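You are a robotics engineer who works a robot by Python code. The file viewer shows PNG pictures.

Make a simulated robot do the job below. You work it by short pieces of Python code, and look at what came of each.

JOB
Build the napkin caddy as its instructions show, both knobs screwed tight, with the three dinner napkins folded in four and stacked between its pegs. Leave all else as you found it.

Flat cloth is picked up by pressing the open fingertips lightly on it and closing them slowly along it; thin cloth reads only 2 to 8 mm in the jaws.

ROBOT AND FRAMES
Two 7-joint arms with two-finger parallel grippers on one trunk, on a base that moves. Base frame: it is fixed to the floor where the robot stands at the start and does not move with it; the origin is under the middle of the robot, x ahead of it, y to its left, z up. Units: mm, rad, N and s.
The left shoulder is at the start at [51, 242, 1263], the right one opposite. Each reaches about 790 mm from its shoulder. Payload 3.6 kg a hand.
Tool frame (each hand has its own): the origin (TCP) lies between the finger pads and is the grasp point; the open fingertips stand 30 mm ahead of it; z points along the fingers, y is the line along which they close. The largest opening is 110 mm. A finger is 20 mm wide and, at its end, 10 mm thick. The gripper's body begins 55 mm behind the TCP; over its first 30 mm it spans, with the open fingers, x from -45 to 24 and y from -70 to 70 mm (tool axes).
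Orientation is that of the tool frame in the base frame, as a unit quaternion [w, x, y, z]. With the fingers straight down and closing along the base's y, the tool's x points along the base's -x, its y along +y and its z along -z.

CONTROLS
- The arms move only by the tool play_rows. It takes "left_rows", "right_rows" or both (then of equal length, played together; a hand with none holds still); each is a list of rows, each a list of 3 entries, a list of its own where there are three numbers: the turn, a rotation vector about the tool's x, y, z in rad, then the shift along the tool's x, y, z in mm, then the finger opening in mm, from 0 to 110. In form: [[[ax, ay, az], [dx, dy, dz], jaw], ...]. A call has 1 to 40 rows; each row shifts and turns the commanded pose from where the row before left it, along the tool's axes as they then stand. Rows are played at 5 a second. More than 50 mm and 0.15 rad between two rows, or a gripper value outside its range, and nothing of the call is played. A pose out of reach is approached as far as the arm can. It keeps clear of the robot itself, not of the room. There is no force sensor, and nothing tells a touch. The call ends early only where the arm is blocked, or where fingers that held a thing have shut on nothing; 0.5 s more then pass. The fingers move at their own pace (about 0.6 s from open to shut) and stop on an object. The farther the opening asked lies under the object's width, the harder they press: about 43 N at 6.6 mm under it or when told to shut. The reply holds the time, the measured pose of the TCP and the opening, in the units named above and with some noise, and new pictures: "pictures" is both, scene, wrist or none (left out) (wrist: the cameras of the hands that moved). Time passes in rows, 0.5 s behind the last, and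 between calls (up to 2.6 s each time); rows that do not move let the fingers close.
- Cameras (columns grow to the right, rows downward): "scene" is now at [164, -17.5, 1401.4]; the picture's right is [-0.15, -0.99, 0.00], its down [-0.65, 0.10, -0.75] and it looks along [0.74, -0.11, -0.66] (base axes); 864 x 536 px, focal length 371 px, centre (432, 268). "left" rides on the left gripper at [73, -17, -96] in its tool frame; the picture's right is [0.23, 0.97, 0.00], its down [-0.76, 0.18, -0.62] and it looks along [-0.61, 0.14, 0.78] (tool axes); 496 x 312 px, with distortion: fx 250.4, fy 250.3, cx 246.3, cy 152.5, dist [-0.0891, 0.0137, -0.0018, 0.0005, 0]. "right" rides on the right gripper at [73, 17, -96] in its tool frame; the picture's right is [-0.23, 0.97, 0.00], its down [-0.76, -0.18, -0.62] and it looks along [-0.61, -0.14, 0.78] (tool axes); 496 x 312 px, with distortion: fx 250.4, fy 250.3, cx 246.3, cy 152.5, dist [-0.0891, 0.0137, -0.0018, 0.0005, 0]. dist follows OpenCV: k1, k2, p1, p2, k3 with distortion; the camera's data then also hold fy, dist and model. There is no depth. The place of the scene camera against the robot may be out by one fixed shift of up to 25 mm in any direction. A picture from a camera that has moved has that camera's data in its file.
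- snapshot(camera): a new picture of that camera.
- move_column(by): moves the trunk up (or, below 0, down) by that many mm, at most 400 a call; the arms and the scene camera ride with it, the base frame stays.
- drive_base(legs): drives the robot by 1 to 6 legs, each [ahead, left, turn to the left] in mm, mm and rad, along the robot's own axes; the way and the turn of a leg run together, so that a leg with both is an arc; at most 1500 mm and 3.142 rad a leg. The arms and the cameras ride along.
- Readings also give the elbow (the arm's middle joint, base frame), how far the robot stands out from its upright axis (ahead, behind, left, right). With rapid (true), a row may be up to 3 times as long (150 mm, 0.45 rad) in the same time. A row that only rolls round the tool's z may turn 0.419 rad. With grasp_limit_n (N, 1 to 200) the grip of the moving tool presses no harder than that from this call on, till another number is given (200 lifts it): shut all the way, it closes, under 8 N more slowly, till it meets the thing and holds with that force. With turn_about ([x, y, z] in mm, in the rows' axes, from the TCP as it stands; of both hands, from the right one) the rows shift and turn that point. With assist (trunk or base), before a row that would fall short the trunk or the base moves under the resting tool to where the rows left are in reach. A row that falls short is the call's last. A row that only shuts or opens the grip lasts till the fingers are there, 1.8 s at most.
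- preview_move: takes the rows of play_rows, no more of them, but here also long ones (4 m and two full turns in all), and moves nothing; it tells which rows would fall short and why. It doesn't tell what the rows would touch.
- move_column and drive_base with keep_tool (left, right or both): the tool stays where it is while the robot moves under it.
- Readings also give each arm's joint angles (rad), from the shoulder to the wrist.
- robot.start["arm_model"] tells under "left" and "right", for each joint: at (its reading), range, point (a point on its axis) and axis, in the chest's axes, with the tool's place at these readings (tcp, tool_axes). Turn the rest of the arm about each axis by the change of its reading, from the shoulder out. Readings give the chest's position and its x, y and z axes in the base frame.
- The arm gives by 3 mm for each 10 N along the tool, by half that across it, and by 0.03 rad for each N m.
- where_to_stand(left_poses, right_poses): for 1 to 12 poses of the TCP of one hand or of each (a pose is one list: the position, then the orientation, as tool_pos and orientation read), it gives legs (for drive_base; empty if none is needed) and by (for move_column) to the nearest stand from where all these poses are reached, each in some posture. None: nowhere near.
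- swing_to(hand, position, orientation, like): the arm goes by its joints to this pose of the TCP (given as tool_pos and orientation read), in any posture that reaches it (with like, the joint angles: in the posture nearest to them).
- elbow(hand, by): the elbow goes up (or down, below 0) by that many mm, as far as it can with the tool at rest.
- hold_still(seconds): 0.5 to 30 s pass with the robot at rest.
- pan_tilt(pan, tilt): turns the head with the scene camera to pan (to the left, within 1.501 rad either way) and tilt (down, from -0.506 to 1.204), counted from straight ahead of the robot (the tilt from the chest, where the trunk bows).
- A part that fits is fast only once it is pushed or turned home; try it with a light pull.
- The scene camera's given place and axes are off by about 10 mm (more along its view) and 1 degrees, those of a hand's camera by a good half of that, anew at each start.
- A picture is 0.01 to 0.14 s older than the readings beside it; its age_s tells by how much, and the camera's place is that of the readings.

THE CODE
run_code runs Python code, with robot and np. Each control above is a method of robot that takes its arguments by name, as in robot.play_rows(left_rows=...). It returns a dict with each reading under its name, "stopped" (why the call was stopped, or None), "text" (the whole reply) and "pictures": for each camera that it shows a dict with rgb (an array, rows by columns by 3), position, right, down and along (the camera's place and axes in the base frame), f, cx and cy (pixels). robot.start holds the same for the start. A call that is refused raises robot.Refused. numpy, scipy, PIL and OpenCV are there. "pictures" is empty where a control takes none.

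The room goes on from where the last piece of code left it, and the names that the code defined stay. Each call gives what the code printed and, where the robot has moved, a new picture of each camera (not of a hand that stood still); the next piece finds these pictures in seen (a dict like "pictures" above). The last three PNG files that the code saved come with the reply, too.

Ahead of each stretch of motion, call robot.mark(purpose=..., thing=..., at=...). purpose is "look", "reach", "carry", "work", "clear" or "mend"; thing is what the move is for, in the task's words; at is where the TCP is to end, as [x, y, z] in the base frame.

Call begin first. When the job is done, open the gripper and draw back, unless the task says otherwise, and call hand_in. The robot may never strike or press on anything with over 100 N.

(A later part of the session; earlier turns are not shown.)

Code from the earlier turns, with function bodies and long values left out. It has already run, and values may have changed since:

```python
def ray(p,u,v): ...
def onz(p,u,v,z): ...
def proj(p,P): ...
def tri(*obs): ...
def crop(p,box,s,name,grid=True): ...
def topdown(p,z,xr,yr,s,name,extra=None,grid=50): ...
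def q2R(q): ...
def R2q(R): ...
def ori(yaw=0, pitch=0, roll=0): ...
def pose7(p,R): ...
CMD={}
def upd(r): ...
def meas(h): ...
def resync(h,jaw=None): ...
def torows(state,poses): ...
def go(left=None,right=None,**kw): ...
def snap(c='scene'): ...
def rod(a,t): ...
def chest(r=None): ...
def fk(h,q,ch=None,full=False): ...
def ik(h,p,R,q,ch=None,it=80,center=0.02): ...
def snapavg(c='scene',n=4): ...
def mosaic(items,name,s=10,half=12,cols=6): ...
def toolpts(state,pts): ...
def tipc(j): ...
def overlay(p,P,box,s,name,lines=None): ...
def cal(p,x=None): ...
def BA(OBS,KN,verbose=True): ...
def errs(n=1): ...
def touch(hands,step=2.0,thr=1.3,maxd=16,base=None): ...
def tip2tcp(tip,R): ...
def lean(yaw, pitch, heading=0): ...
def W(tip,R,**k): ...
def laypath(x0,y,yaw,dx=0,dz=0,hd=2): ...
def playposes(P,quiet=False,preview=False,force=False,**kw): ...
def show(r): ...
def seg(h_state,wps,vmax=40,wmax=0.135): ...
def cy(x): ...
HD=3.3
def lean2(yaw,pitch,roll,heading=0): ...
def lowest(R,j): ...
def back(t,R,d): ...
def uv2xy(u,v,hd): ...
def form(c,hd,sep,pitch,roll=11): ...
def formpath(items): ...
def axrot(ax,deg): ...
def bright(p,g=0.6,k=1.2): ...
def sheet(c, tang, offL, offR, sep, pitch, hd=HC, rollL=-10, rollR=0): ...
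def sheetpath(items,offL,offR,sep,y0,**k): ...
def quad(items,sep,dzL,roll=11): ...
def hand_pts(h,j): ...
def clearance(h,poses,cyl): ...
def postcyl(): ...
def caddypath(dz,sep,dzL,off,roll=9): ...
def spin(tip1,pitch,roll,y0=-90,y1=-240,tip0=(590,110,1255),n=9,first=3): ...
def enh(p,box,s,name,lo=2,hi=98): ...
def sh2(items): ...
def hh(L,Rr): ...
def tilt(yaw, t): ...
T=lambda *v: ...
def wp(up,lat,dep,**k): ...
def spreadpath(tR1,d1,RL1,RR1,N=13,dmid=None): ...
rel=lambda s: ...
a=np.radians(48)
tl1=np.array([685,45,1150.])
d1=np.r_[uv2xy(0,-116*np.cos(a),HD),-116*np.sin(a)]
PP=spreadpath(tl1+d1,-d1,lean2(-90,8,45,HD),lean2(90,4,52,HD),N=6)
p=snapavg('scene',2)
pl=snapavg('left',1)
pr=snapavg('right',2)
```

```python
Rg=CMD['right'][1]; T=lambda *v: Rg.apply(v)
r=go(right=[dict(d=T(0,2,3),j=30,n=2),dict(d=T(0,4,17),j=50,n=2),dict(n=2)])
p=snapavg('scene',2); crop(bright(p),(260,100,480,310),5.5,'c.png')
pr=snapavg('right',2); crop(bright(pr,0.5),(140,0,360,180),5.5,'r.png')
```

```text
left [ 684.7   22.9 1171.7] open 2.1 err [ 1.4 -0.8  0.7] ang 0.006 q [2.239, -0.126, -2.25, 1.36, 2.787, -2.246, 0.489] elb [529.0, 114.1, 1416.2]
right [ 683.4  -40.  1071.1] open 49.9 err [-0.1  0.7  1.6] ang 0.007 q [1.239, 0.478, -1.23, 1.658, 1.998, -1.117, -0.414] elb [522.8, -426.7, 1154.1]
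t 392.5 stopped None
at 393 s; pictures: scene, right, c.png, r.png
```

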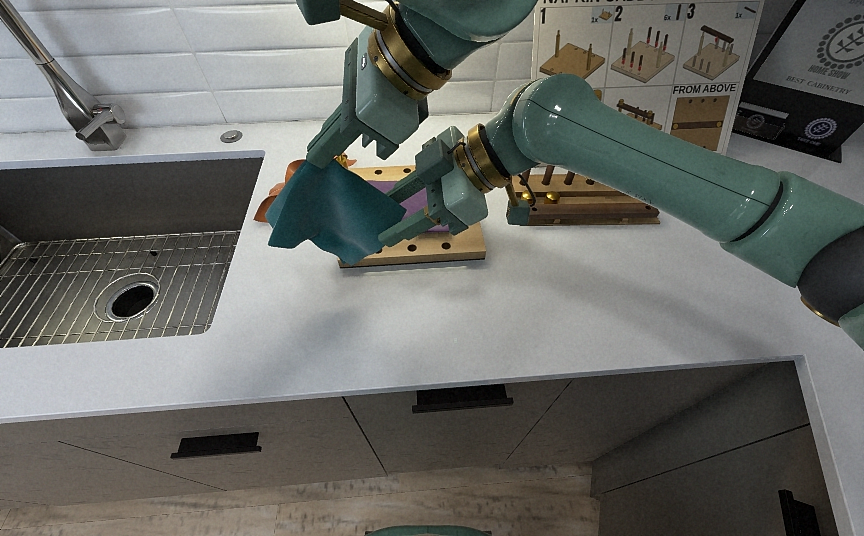

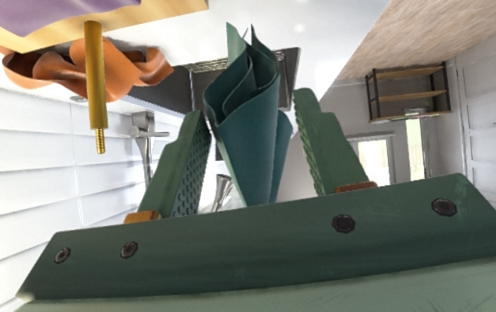

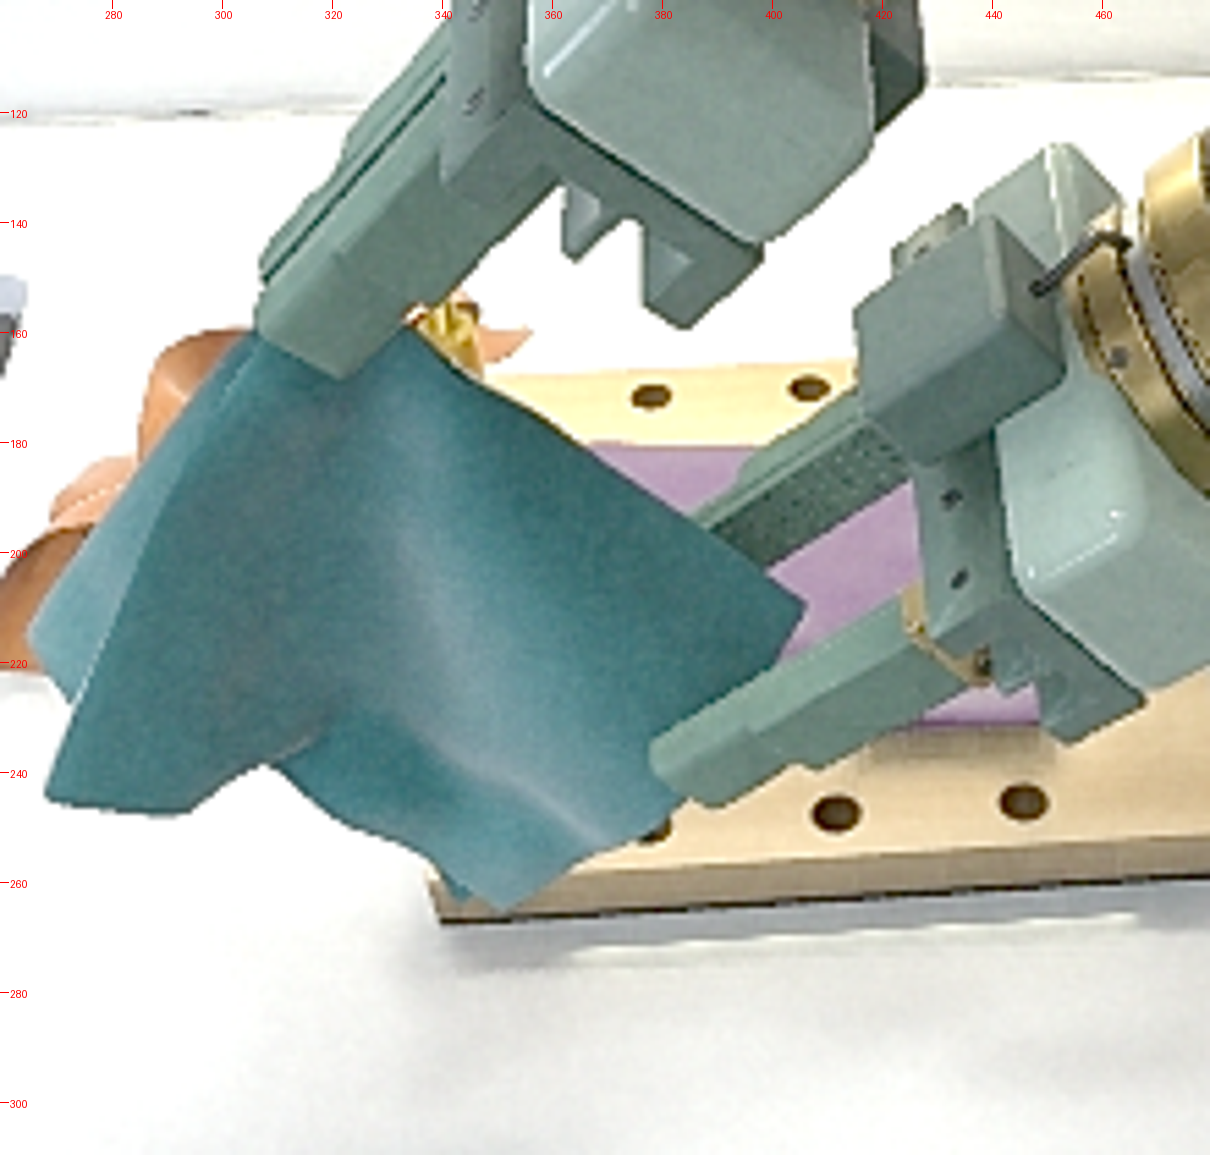

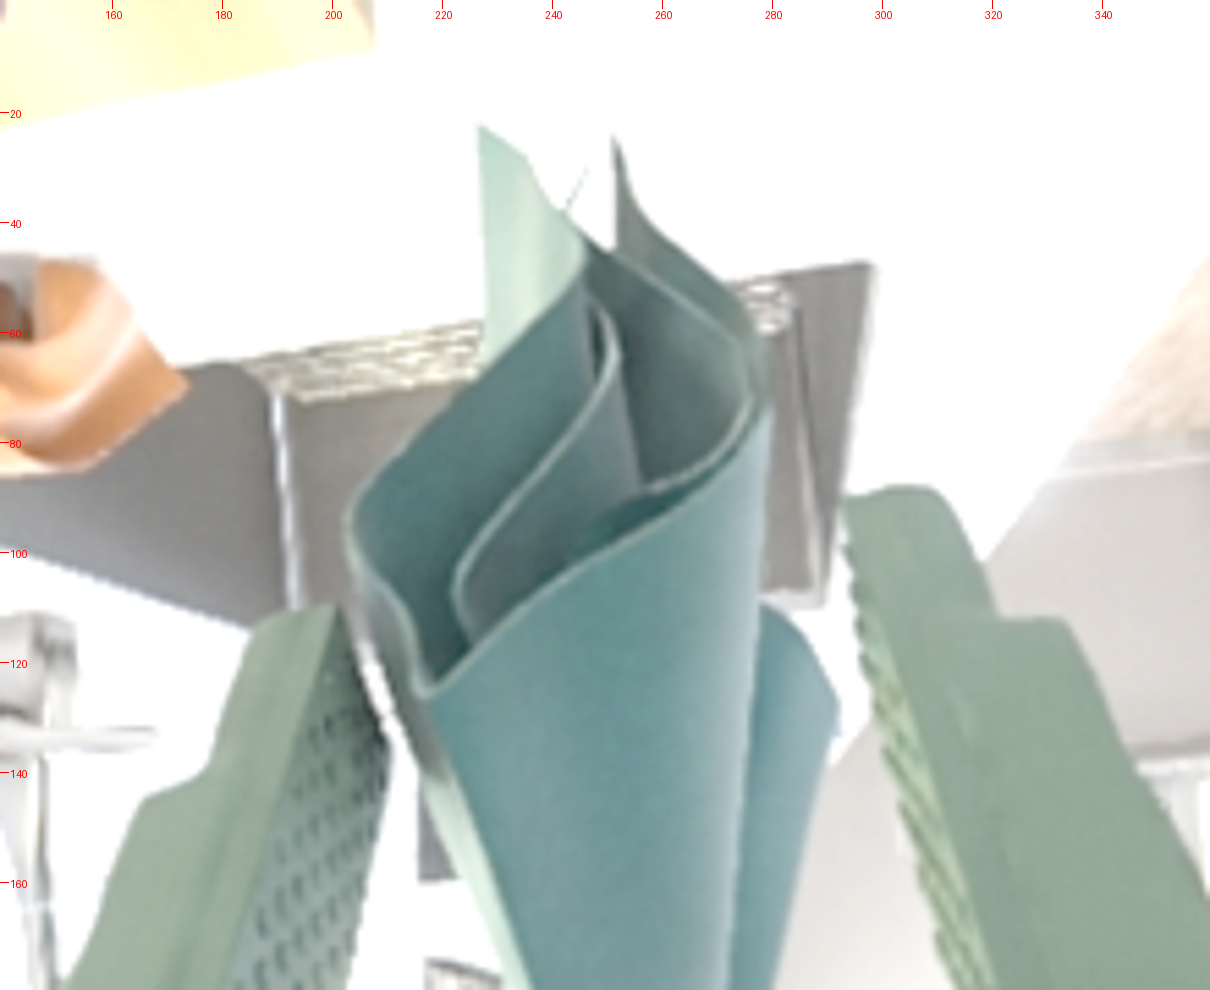

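```python
P,PR=cal(p),cal(pr); pp,RR_,j=meas('right'); tf=lambda X:RR_.inv().apply(X-pp).round(1)
M3,e=tri((P,406,209.5),(PR,217,126)); print('M3',M3,e,tf(M3))
K,e=tri((P,351,264.5),(PR,251,24)); print('K',K,e,tf(K))
C=meas('left')[0]+meas('left')[1].apply([6,0,12]); print('C',C,tf(C),np.linalg.norm(M3-C))
n_=(M3-C)/np.linalg.norm(M3-C)
for nm,uv in dict(inL=(222,108),inL2=(226,117),inR=(244,100),inR2=(260,88),outR=(250,100),outR2=(278,75),outL=(203,95)).items():
    o,d=ray(PR,*uv); X=o+d*((M3-o)@n_)/(d@n_); print(nm,tf(X))
```

```text
M3 [ 695.4  -48.7 1060.6] [0.6, 0.6] [ 14.7 -10.7  -0.4]
K [676.6  32.1 976.3] [0.7, 0.7] [ 29.2   8.9 115.3]
C [ 684.6    35.64 1167.5 ] [-121.9  -12.6   -0.2] 136.58850053116115
inL [ 14.7 -10.1  14.5]
inL2 [14.6 -7.4  5.1]
inR [14.6  0.7 18.3]
inR2 [14.4  9.1 28.3]
outR [14.5  3.7 17.1]
outR2 [14.3 19.6 40.5]
outL [ 14.9 -22.8  34.4]
at 393 s; pictures: none, as the robot has not moved
```

```python
robot.mark(purpose='reach',thing='teal napkin (all four layers)',at=[690,-44,1073])
r=go(right=[dict(d=T(0,-7,-5),j=8,n=4),dict(j=0,n=1)])
pr=snapavg('right',2); crop(bright(pr,0.5),(140,0,360,180),5.5,'r.png')
```

```text
left [ 684.7   22.9 1171.7] open 2.1 err [ 1.4 -0.8  0.7] ang 0.006 q [2.239, -0.126, -2.25, 1.36, 2.787, -2.246, 0.489] elb [529.0, 114.1, 1416.2]
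right [ 690.3  -44.  1074.5] open 3.2 err [-0.2  0.3  1.4] ang 0.012 q [1.244, 0.478, -1.22, 1.635, 2.019, -1.131, -0.436] elb [523.8, -426.9, 1156.1]
t 394.3 stopped None
at 395 s; pictures: scene, right, r.png
```

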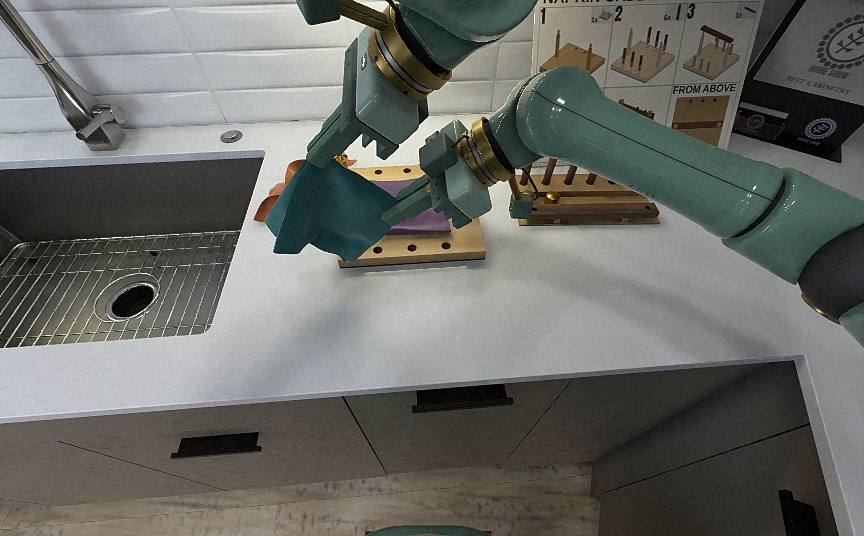

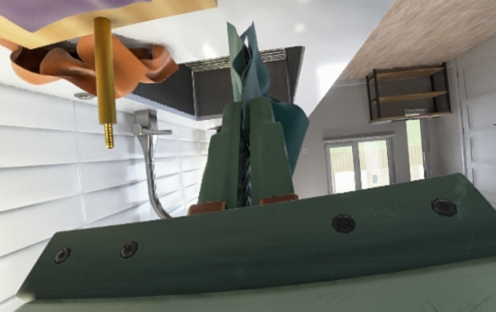

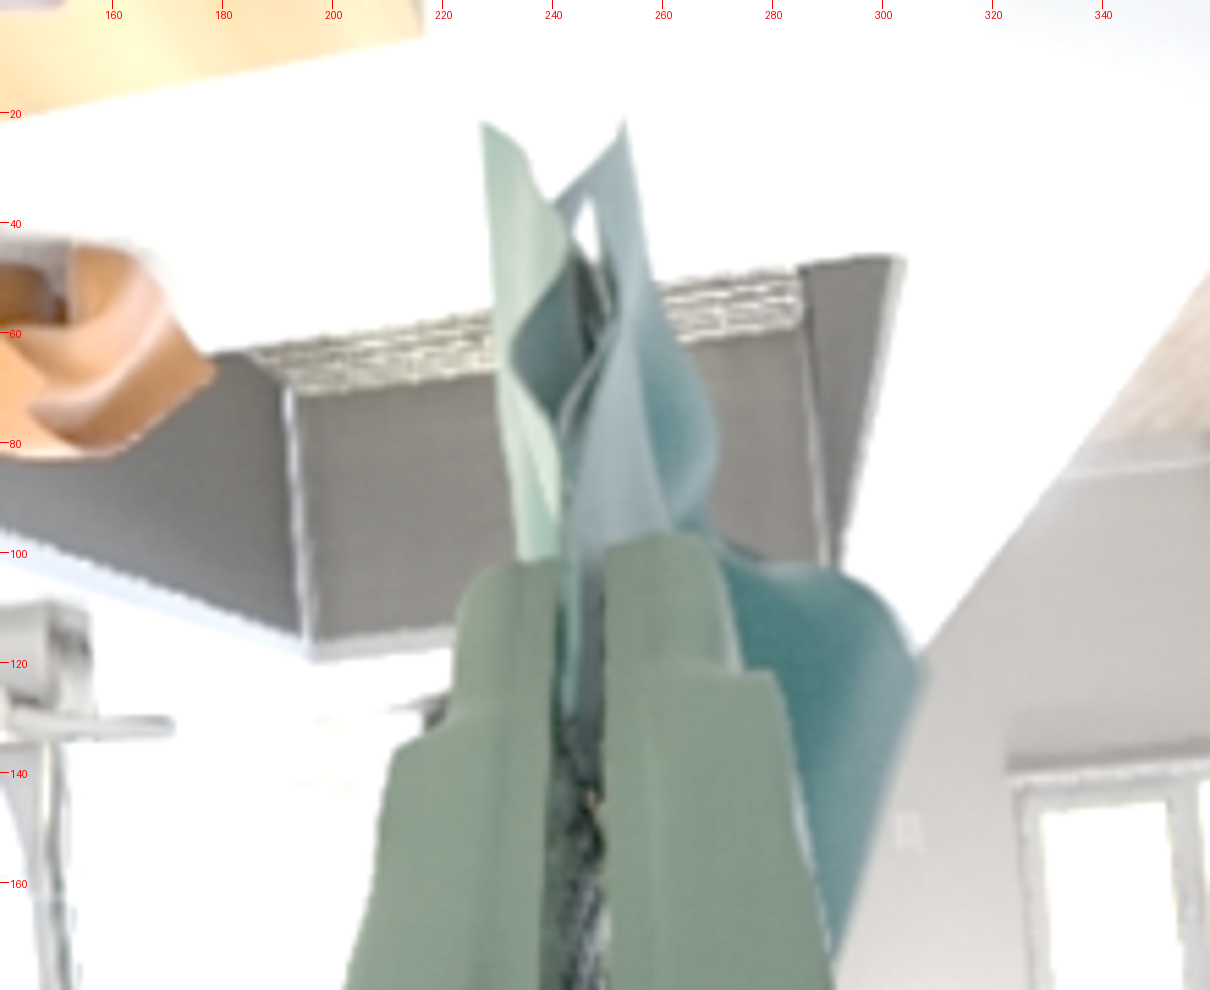

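```python
robot.mark(purpose='carry',thing='teal napkin',at=[705,-51,1112])
Q=quad([([715,-50,1085],3.3,24,1)],116,6,roll=3)
tL=Q['left'][0]['p']+Q['left'][0]['R'].apply([0,0,30]); tR=Q['right'][0]['p']+Q['right'][0]['R'].apply([0,0,30])
PP=spreadpath(tR,tL-tR,Q['left'][0]['R'],Q['right'][0]['R'],N=8)
r=go(**PP)
p=snapavg('scene',2); crop(bright(p),(320,150,520,330),6,'c.png')
pl=snapavg('left',1);pr=snapavg('right',1); crop(bright(pl),(100,0,380,200),4,'l.png'); crop(bright(pr),(120,0,400,200),4,'r.png')
```

```text
8 8 [32, 32, 32, 32, 32, 32, 32, 32]
left [ 699.8    7.7 1117.3] open 2.1 err [ 1.  -1.   1.2] ang 0.008 q [1.976, 0.461, -1.85, 1.911, 1.805, -1.506, 0.428] elb [545.0, 288.0, 1346.0]
right [ 706.7 -109.5 1111.1] open 3.2 err [-0.2  0.6  2.4] ang 0.002 q [1.752, 0.396, -1.611, 1.817, 1.766, -1.688, 0.312] elb [553.1, -402.1, 1290.1]
t 396.8 stopped None
at 397 s; pictures: scene, right, left, c.png, l.png, r.png
```

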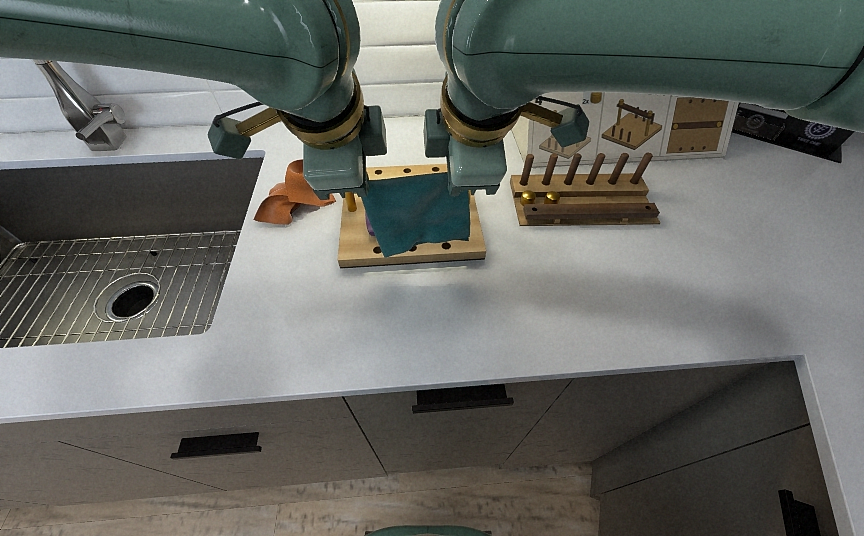

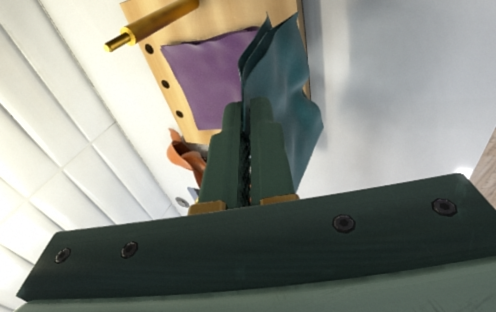

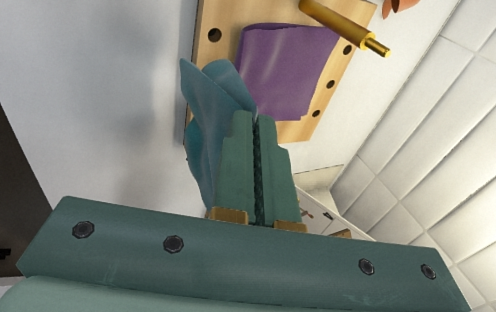

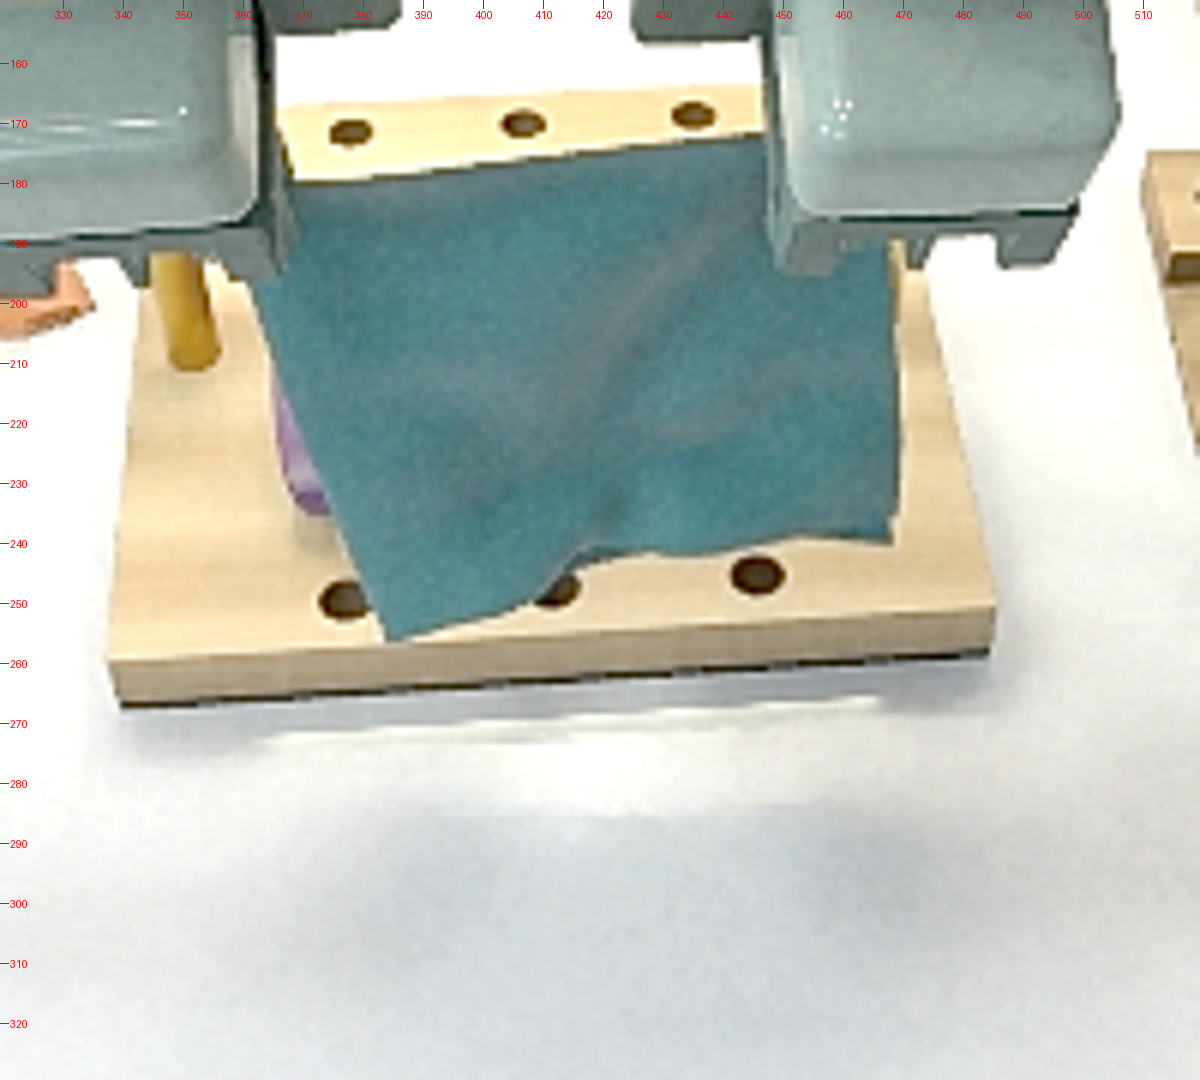

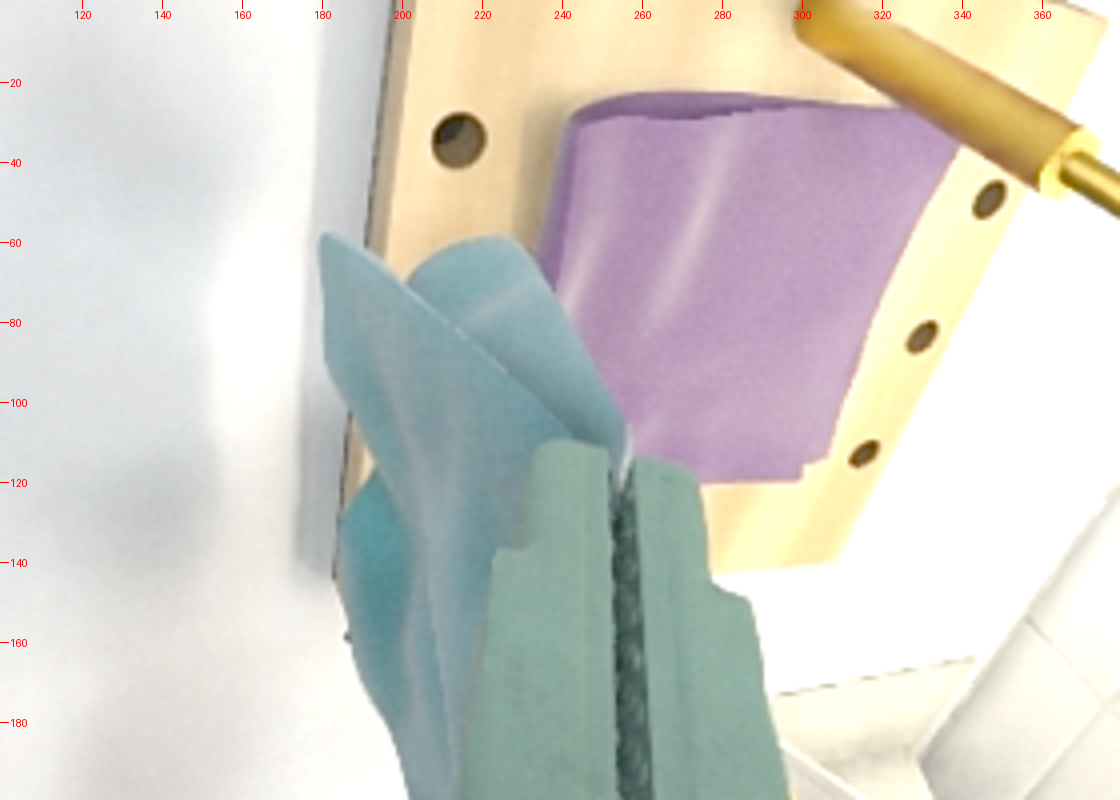

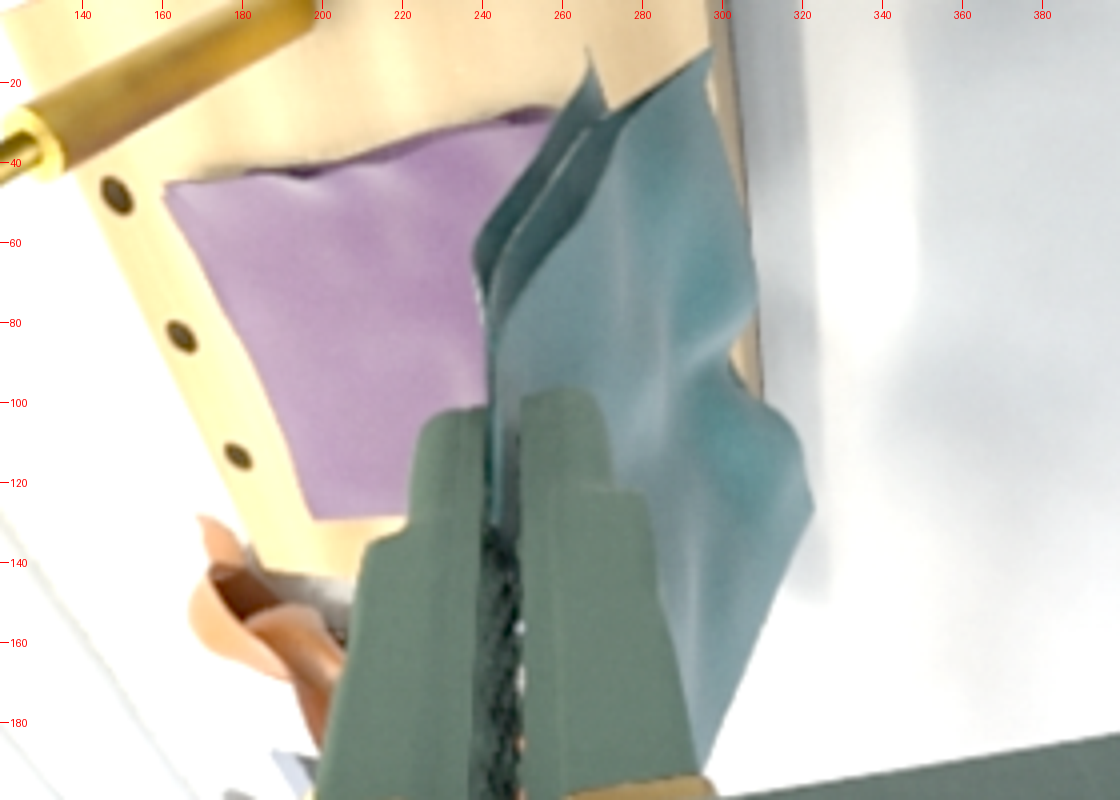

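```python
P,PR,PL=cal(p),cal(pr),cal(pl)
A=tri((P,385,256),(PL,181,58),(PR,323,126)); B=tri((P,468,240),(PR,298,12)); print(A,B)
for h in('left','right'): print(h,meas(h)[0]+meas(h)[1].apply([0,0,30]))
```

```text
(array([697.9, -10.5, 966.5]), [2.5, 1.8, 1.5]) (array([ 713.9, -131.6,  982.3]), [2.0, 2.0])
left [ 712.15    6.61 1089.98]
right [ 718.79 -107.3  1083.73]
at 397 s; pictures: none, as the robot has not moved
```

```python
def caddypath2(dz,dzend,sep,delta,off,roll=2.5,dx=0):
    items=[(800,1090,36,(0,1),3),(880,1085,45,(0,1),3),(928,1066,45,(0,1),2),(932,1046,45,(0,1),2),(913,1040,45,(-.15,1),2),(889,1033,45,(-.3,.95),2),(862,1014,43,(-.5,.85),3),(836,990,41,(-.7,.7),3),(812,966,38,(-.9,.45),3),(794,950,35,(-1,.15),2),(788,946,35,(-1,0),1)]
    L=[];R_=[]
    for k,(x,z,pt,tg,n) in enumerate(items):
        x=x+dx; d=dz+(dzend-dz)*max(0,(k-6)/4)
        a,b=sheet([x,cy(x)+off*(0.6 if x>850 else 1),z+d],tg,delta,-delta,sep,pt,hd=HD,rollL=-roll,rollR=roll); a['n']=b['n']=n; L.append(a);R_.append(b)
    return dict(left=L,right=R_)
PC=caddypath2(7,10,114,9,5)
print([clearance(h,seg(CMD[h],PC[h]),postcyl()) for h in ('left','right')],min(hh(PC['left'],PC['right'])))
go(**PC,preview=True)
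```

```text
[(np.float64(18.7), 18, [836.0, 55.0]), (np.float64(19.0), 9, [848.0, -144.0])] 28
every row is in reach
at 397 s; pictures: scene
```

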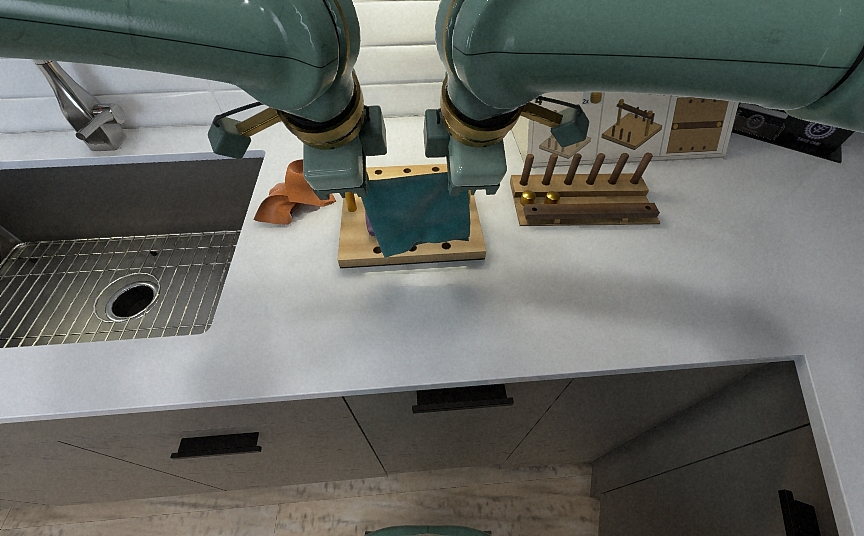

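```python
robot.mark(purpose='carry',thing='teal napkin',at=[770,-42,980])
r=go(left=PC['left'][:7],right=PC['right'][:7])
p=snapavg('scene',2); crop(bright(p),(320,100,520,280),6,'c.png')
pl=snapavg('left',1);pr=snapavg('right',1); crop(bright(pl),(100,0,380,200),4,'l.png'); crop(bright(pr),(120,0,400,200),4,'r.png')
```

```text
left [ 834.9   16.5 1052.2] open 2.1 err [ 1.2 -1.6  0.9] ang 0.007 q [1.71, 0.367, -1.873, 1.529, 1.196, -1.272, 0.293] elb [566.1, 261.1, 1269.1]
right [ 848.4  -97.  1036.3] open 3.2 err [-1.   0.9  1.7] ang 0.007 q [1.517, 0.237, -1.641, 1.337, 1.107, -1.26, 0.026] elb [563.0, -354.0, 1216.1]
t 401.2 stopped None
at 401 s; pictures: scene, right, left, c.png, l.png, r.png
```

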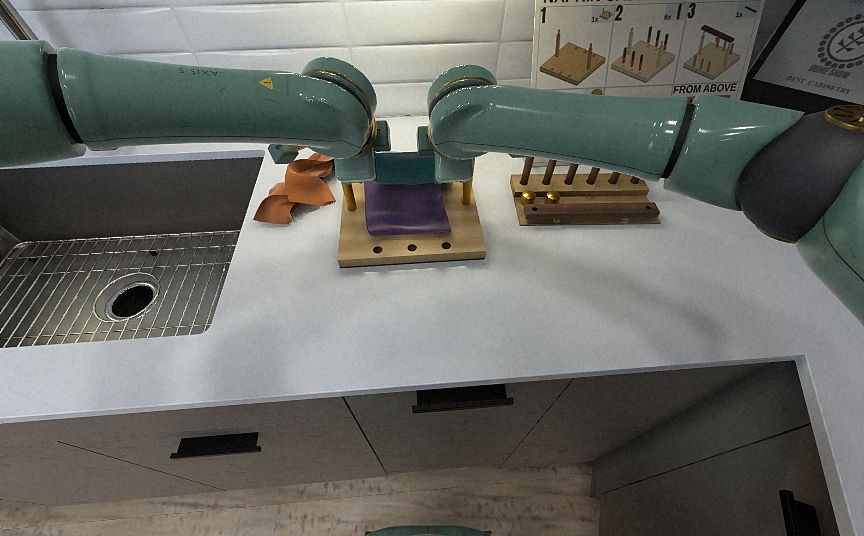

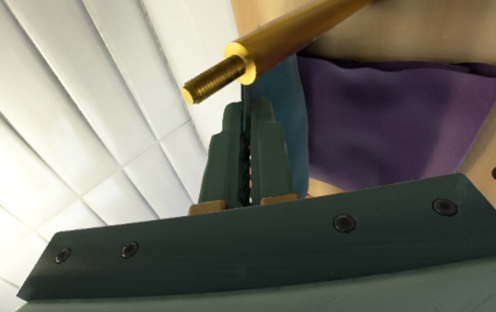

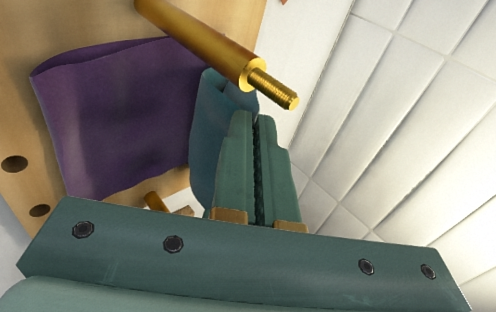

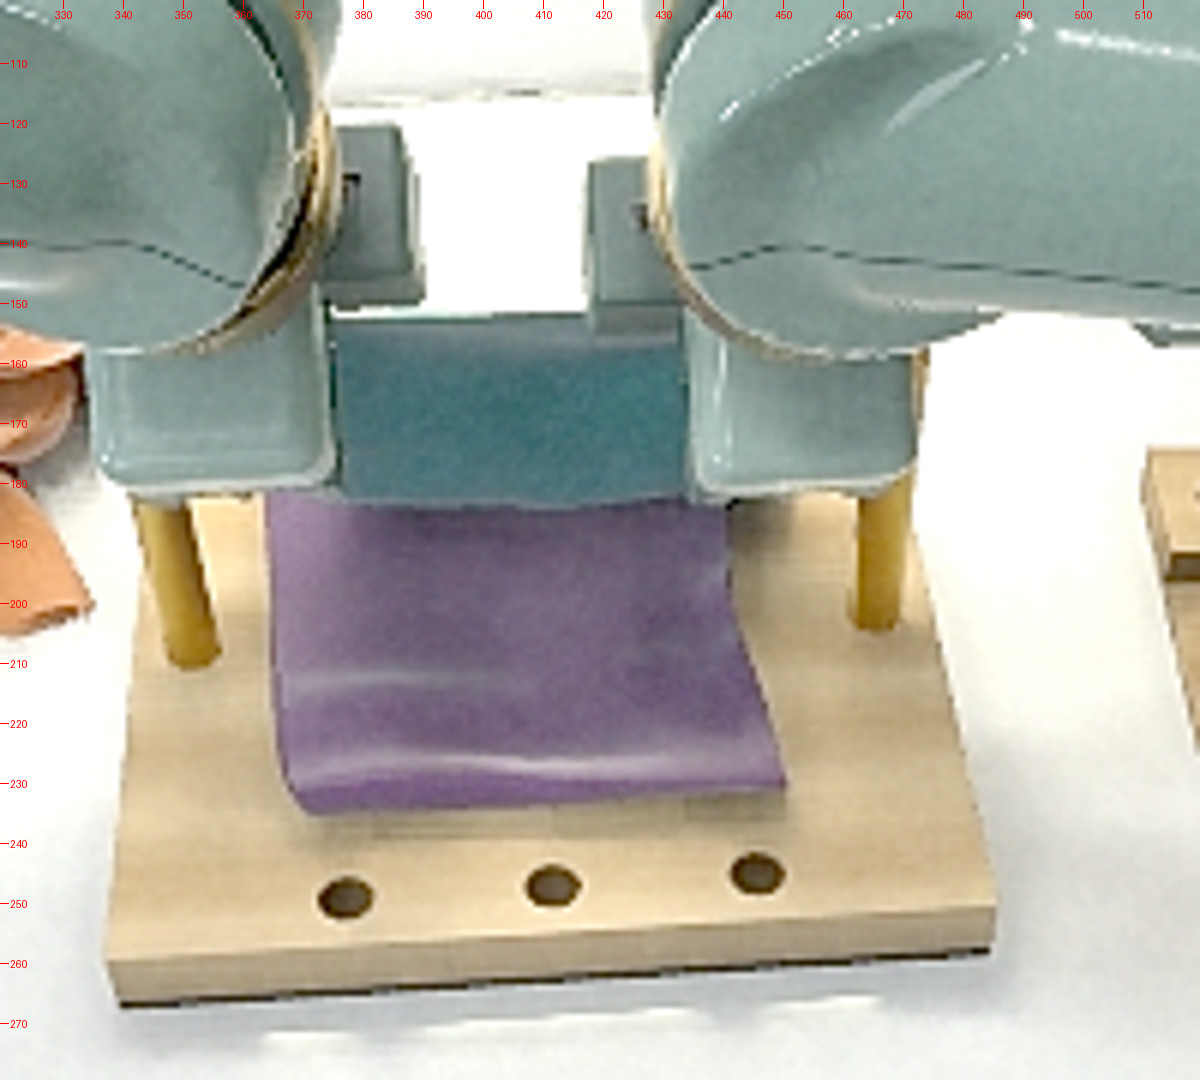

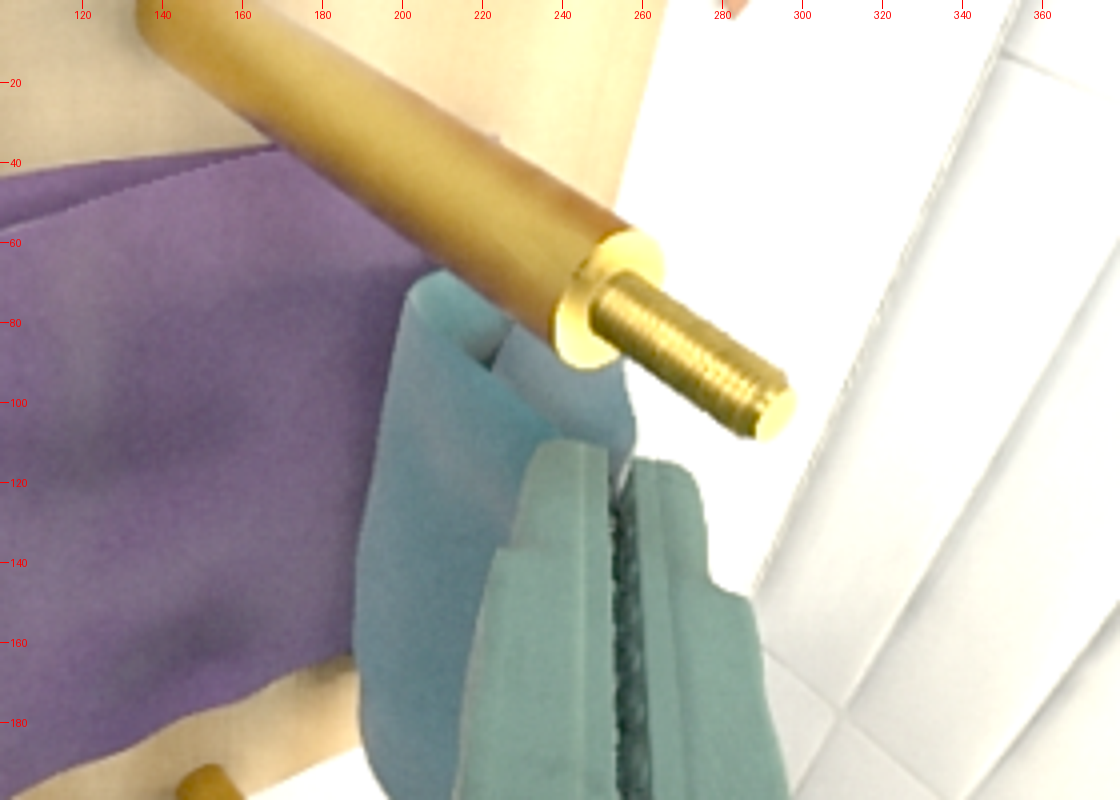

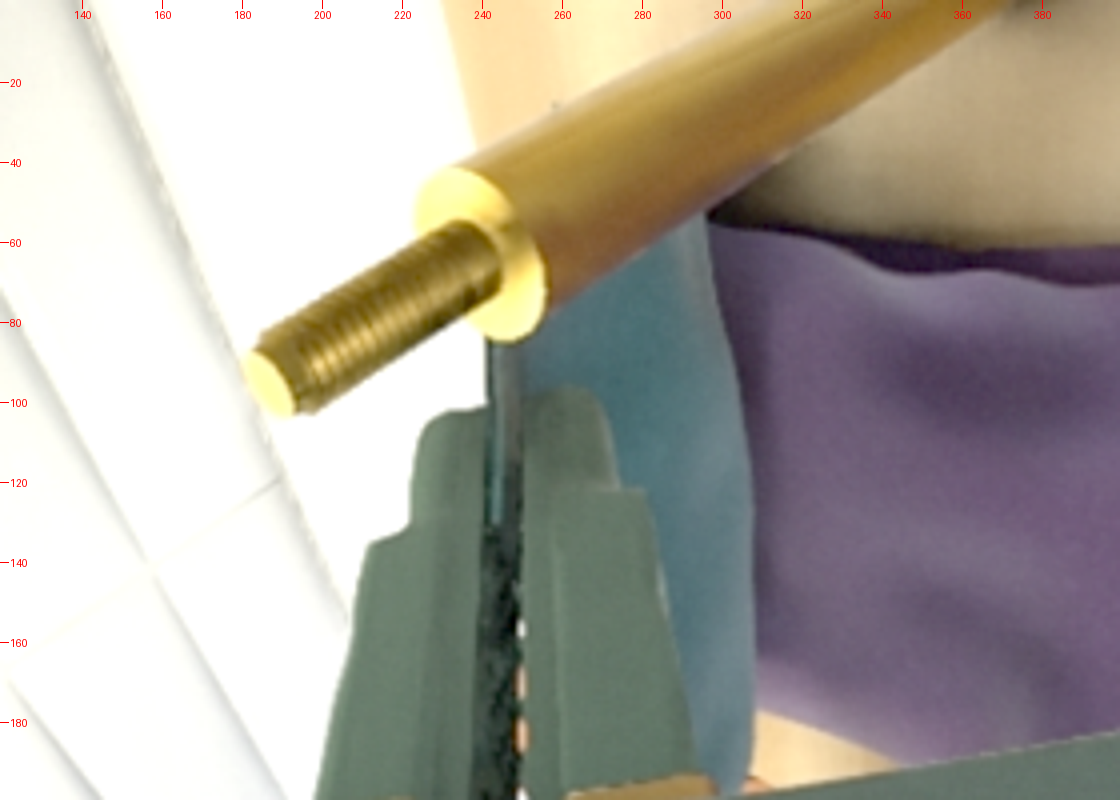

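```python
l11,r11,sc11=pl,pr,p
PC=caddypath2(7,10,113,12,6)
print([clearance(h,seg(CMD[h],PC[h][7:]),postcyl()) for h in ('left','right')])
r=go(left=PC['left'][7:],right=PC['right'][7:])
p=snapavg('scene',2); crop(bright(p),(320,120,520,300),6,'c.png')
pl=snapavg('left',1);pr=snapavg('right',1); l12,r12=pl,pr
```

```text
[(np.float64(18.6), 1, [836.0, 55.0]), (np.float64(29.5), 0, [848.0, -144.0])]
left [756.8  14.4 982.1] open 2.1 err [ 1.3 -1.6  0.8] ang 0.007 q [1.627, 0.403, -1.937, 1.728, 1.189, -1.349, 0.48] elb [561.8, 272.0, 1244.0]
right [785.5 -97.2 981.3] open 3.2 err [-0.6  0.8  1.4] ang 0.007 q [1.438, 0.286, -1.676, 1.504, 1.155, -1.363, 0.15] elb [554.9, -369.0, 1193.2]
t 403.6 stopped None
at 404 s; pictures: scene, right, left, c.png
```

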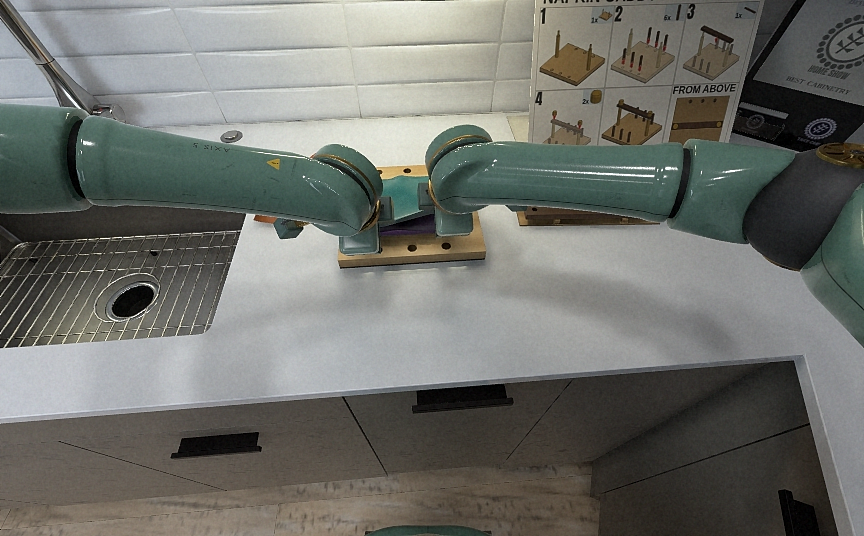

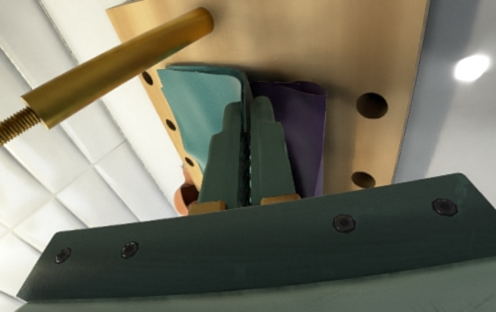

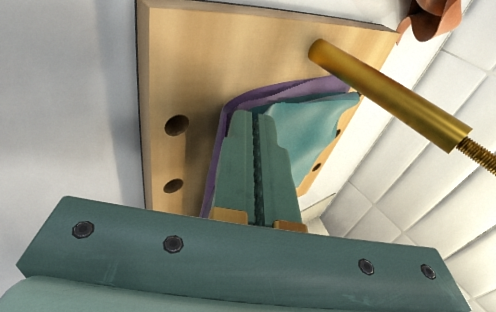

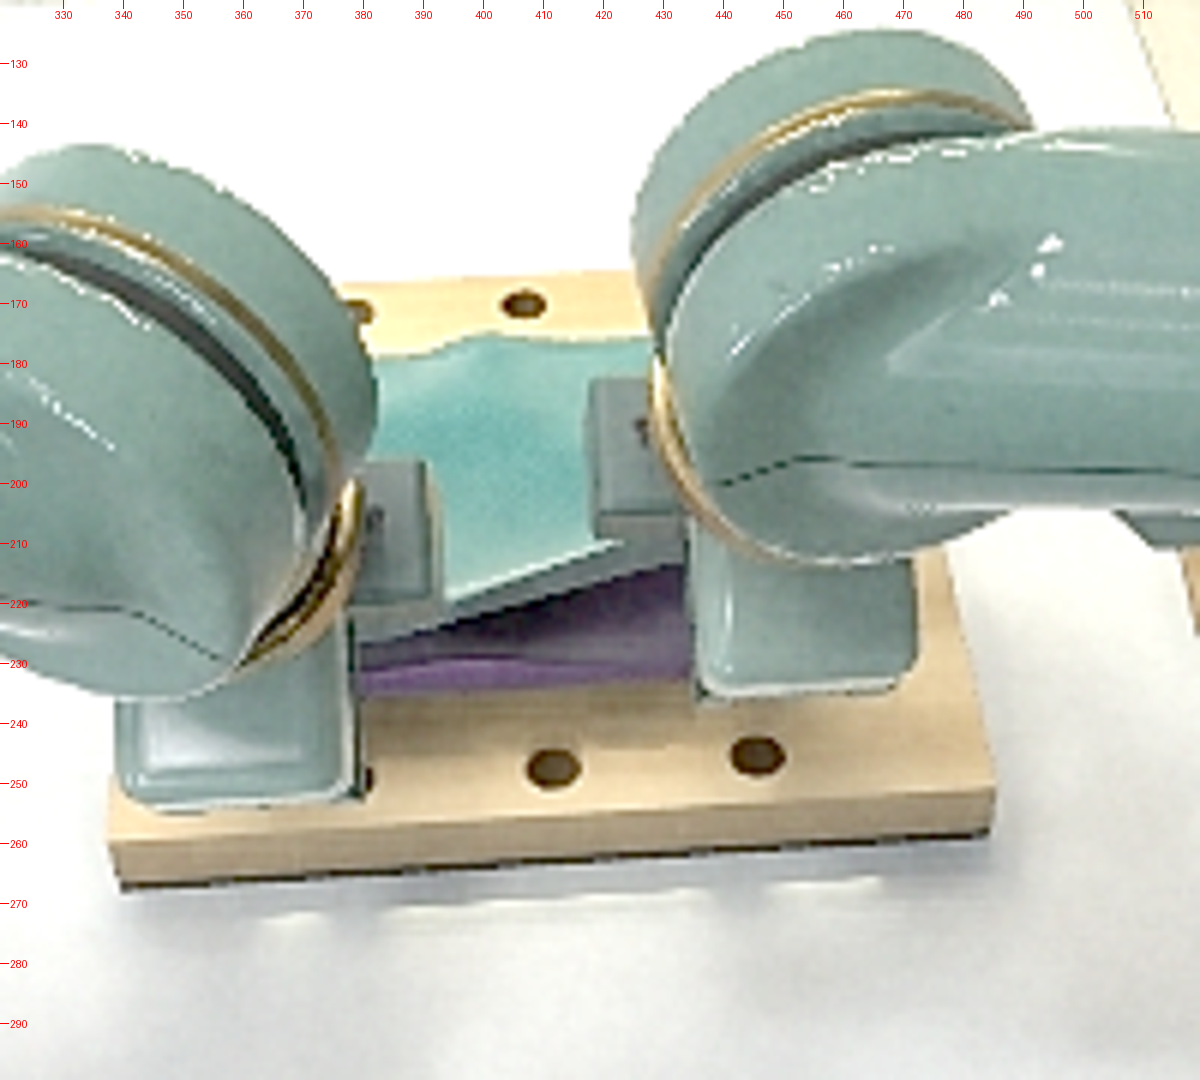

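```python
robot.mark(purpose='clear',thing='teal napkin',at=[690,120,1060])
L=[dict(d=[-2,0,3],j=15,n=2),dict(d=[-28,3,22],j=22,n=2),dict(d=[-22,15,35],n=2),W([720,150,1040],lean2(-90,25,0,0),j=42,n=4)]
Rr=[dict(d=[-2,0,3],j=15,n=2),dict(d=[-30,-3,22],j=22,n=2),dict(d=[-25,-15,35],n=2),W([700,-200,1050],lean2(90,20,0,0),j=42,n=4)]
r=go(left=L,right=Rr)
p=snapavg('scene',4); topdown(cal(p),938,(700,1000),(-200,120),3.5,'td.png'); crop(bright(p,0.75,1.05),(240,130,500,280),5,'c.png')
```

```text
left [ 708.9  149.4 1067.8] open 42.1 err [ 1.6 -0.6  0.6] ang 0.006 q [1.873, 0.867, -1.911, 2.035, 1.592, -1.412, 0.115] elb [487.0, 395.8, 1301.1]
right [ 689.9 -199.8 1080.2] open 42.1 err [0.2 0.2 2. ] ang 0.005 q [1.712, 0.635, -1.649, 1.963, 1.777, -1.716, 0.297] elb [522.2, -469.8, 1276.1]
t 406.3 stopped None
at 406 s; pictures: scene, right, left, td.png, c.png
```

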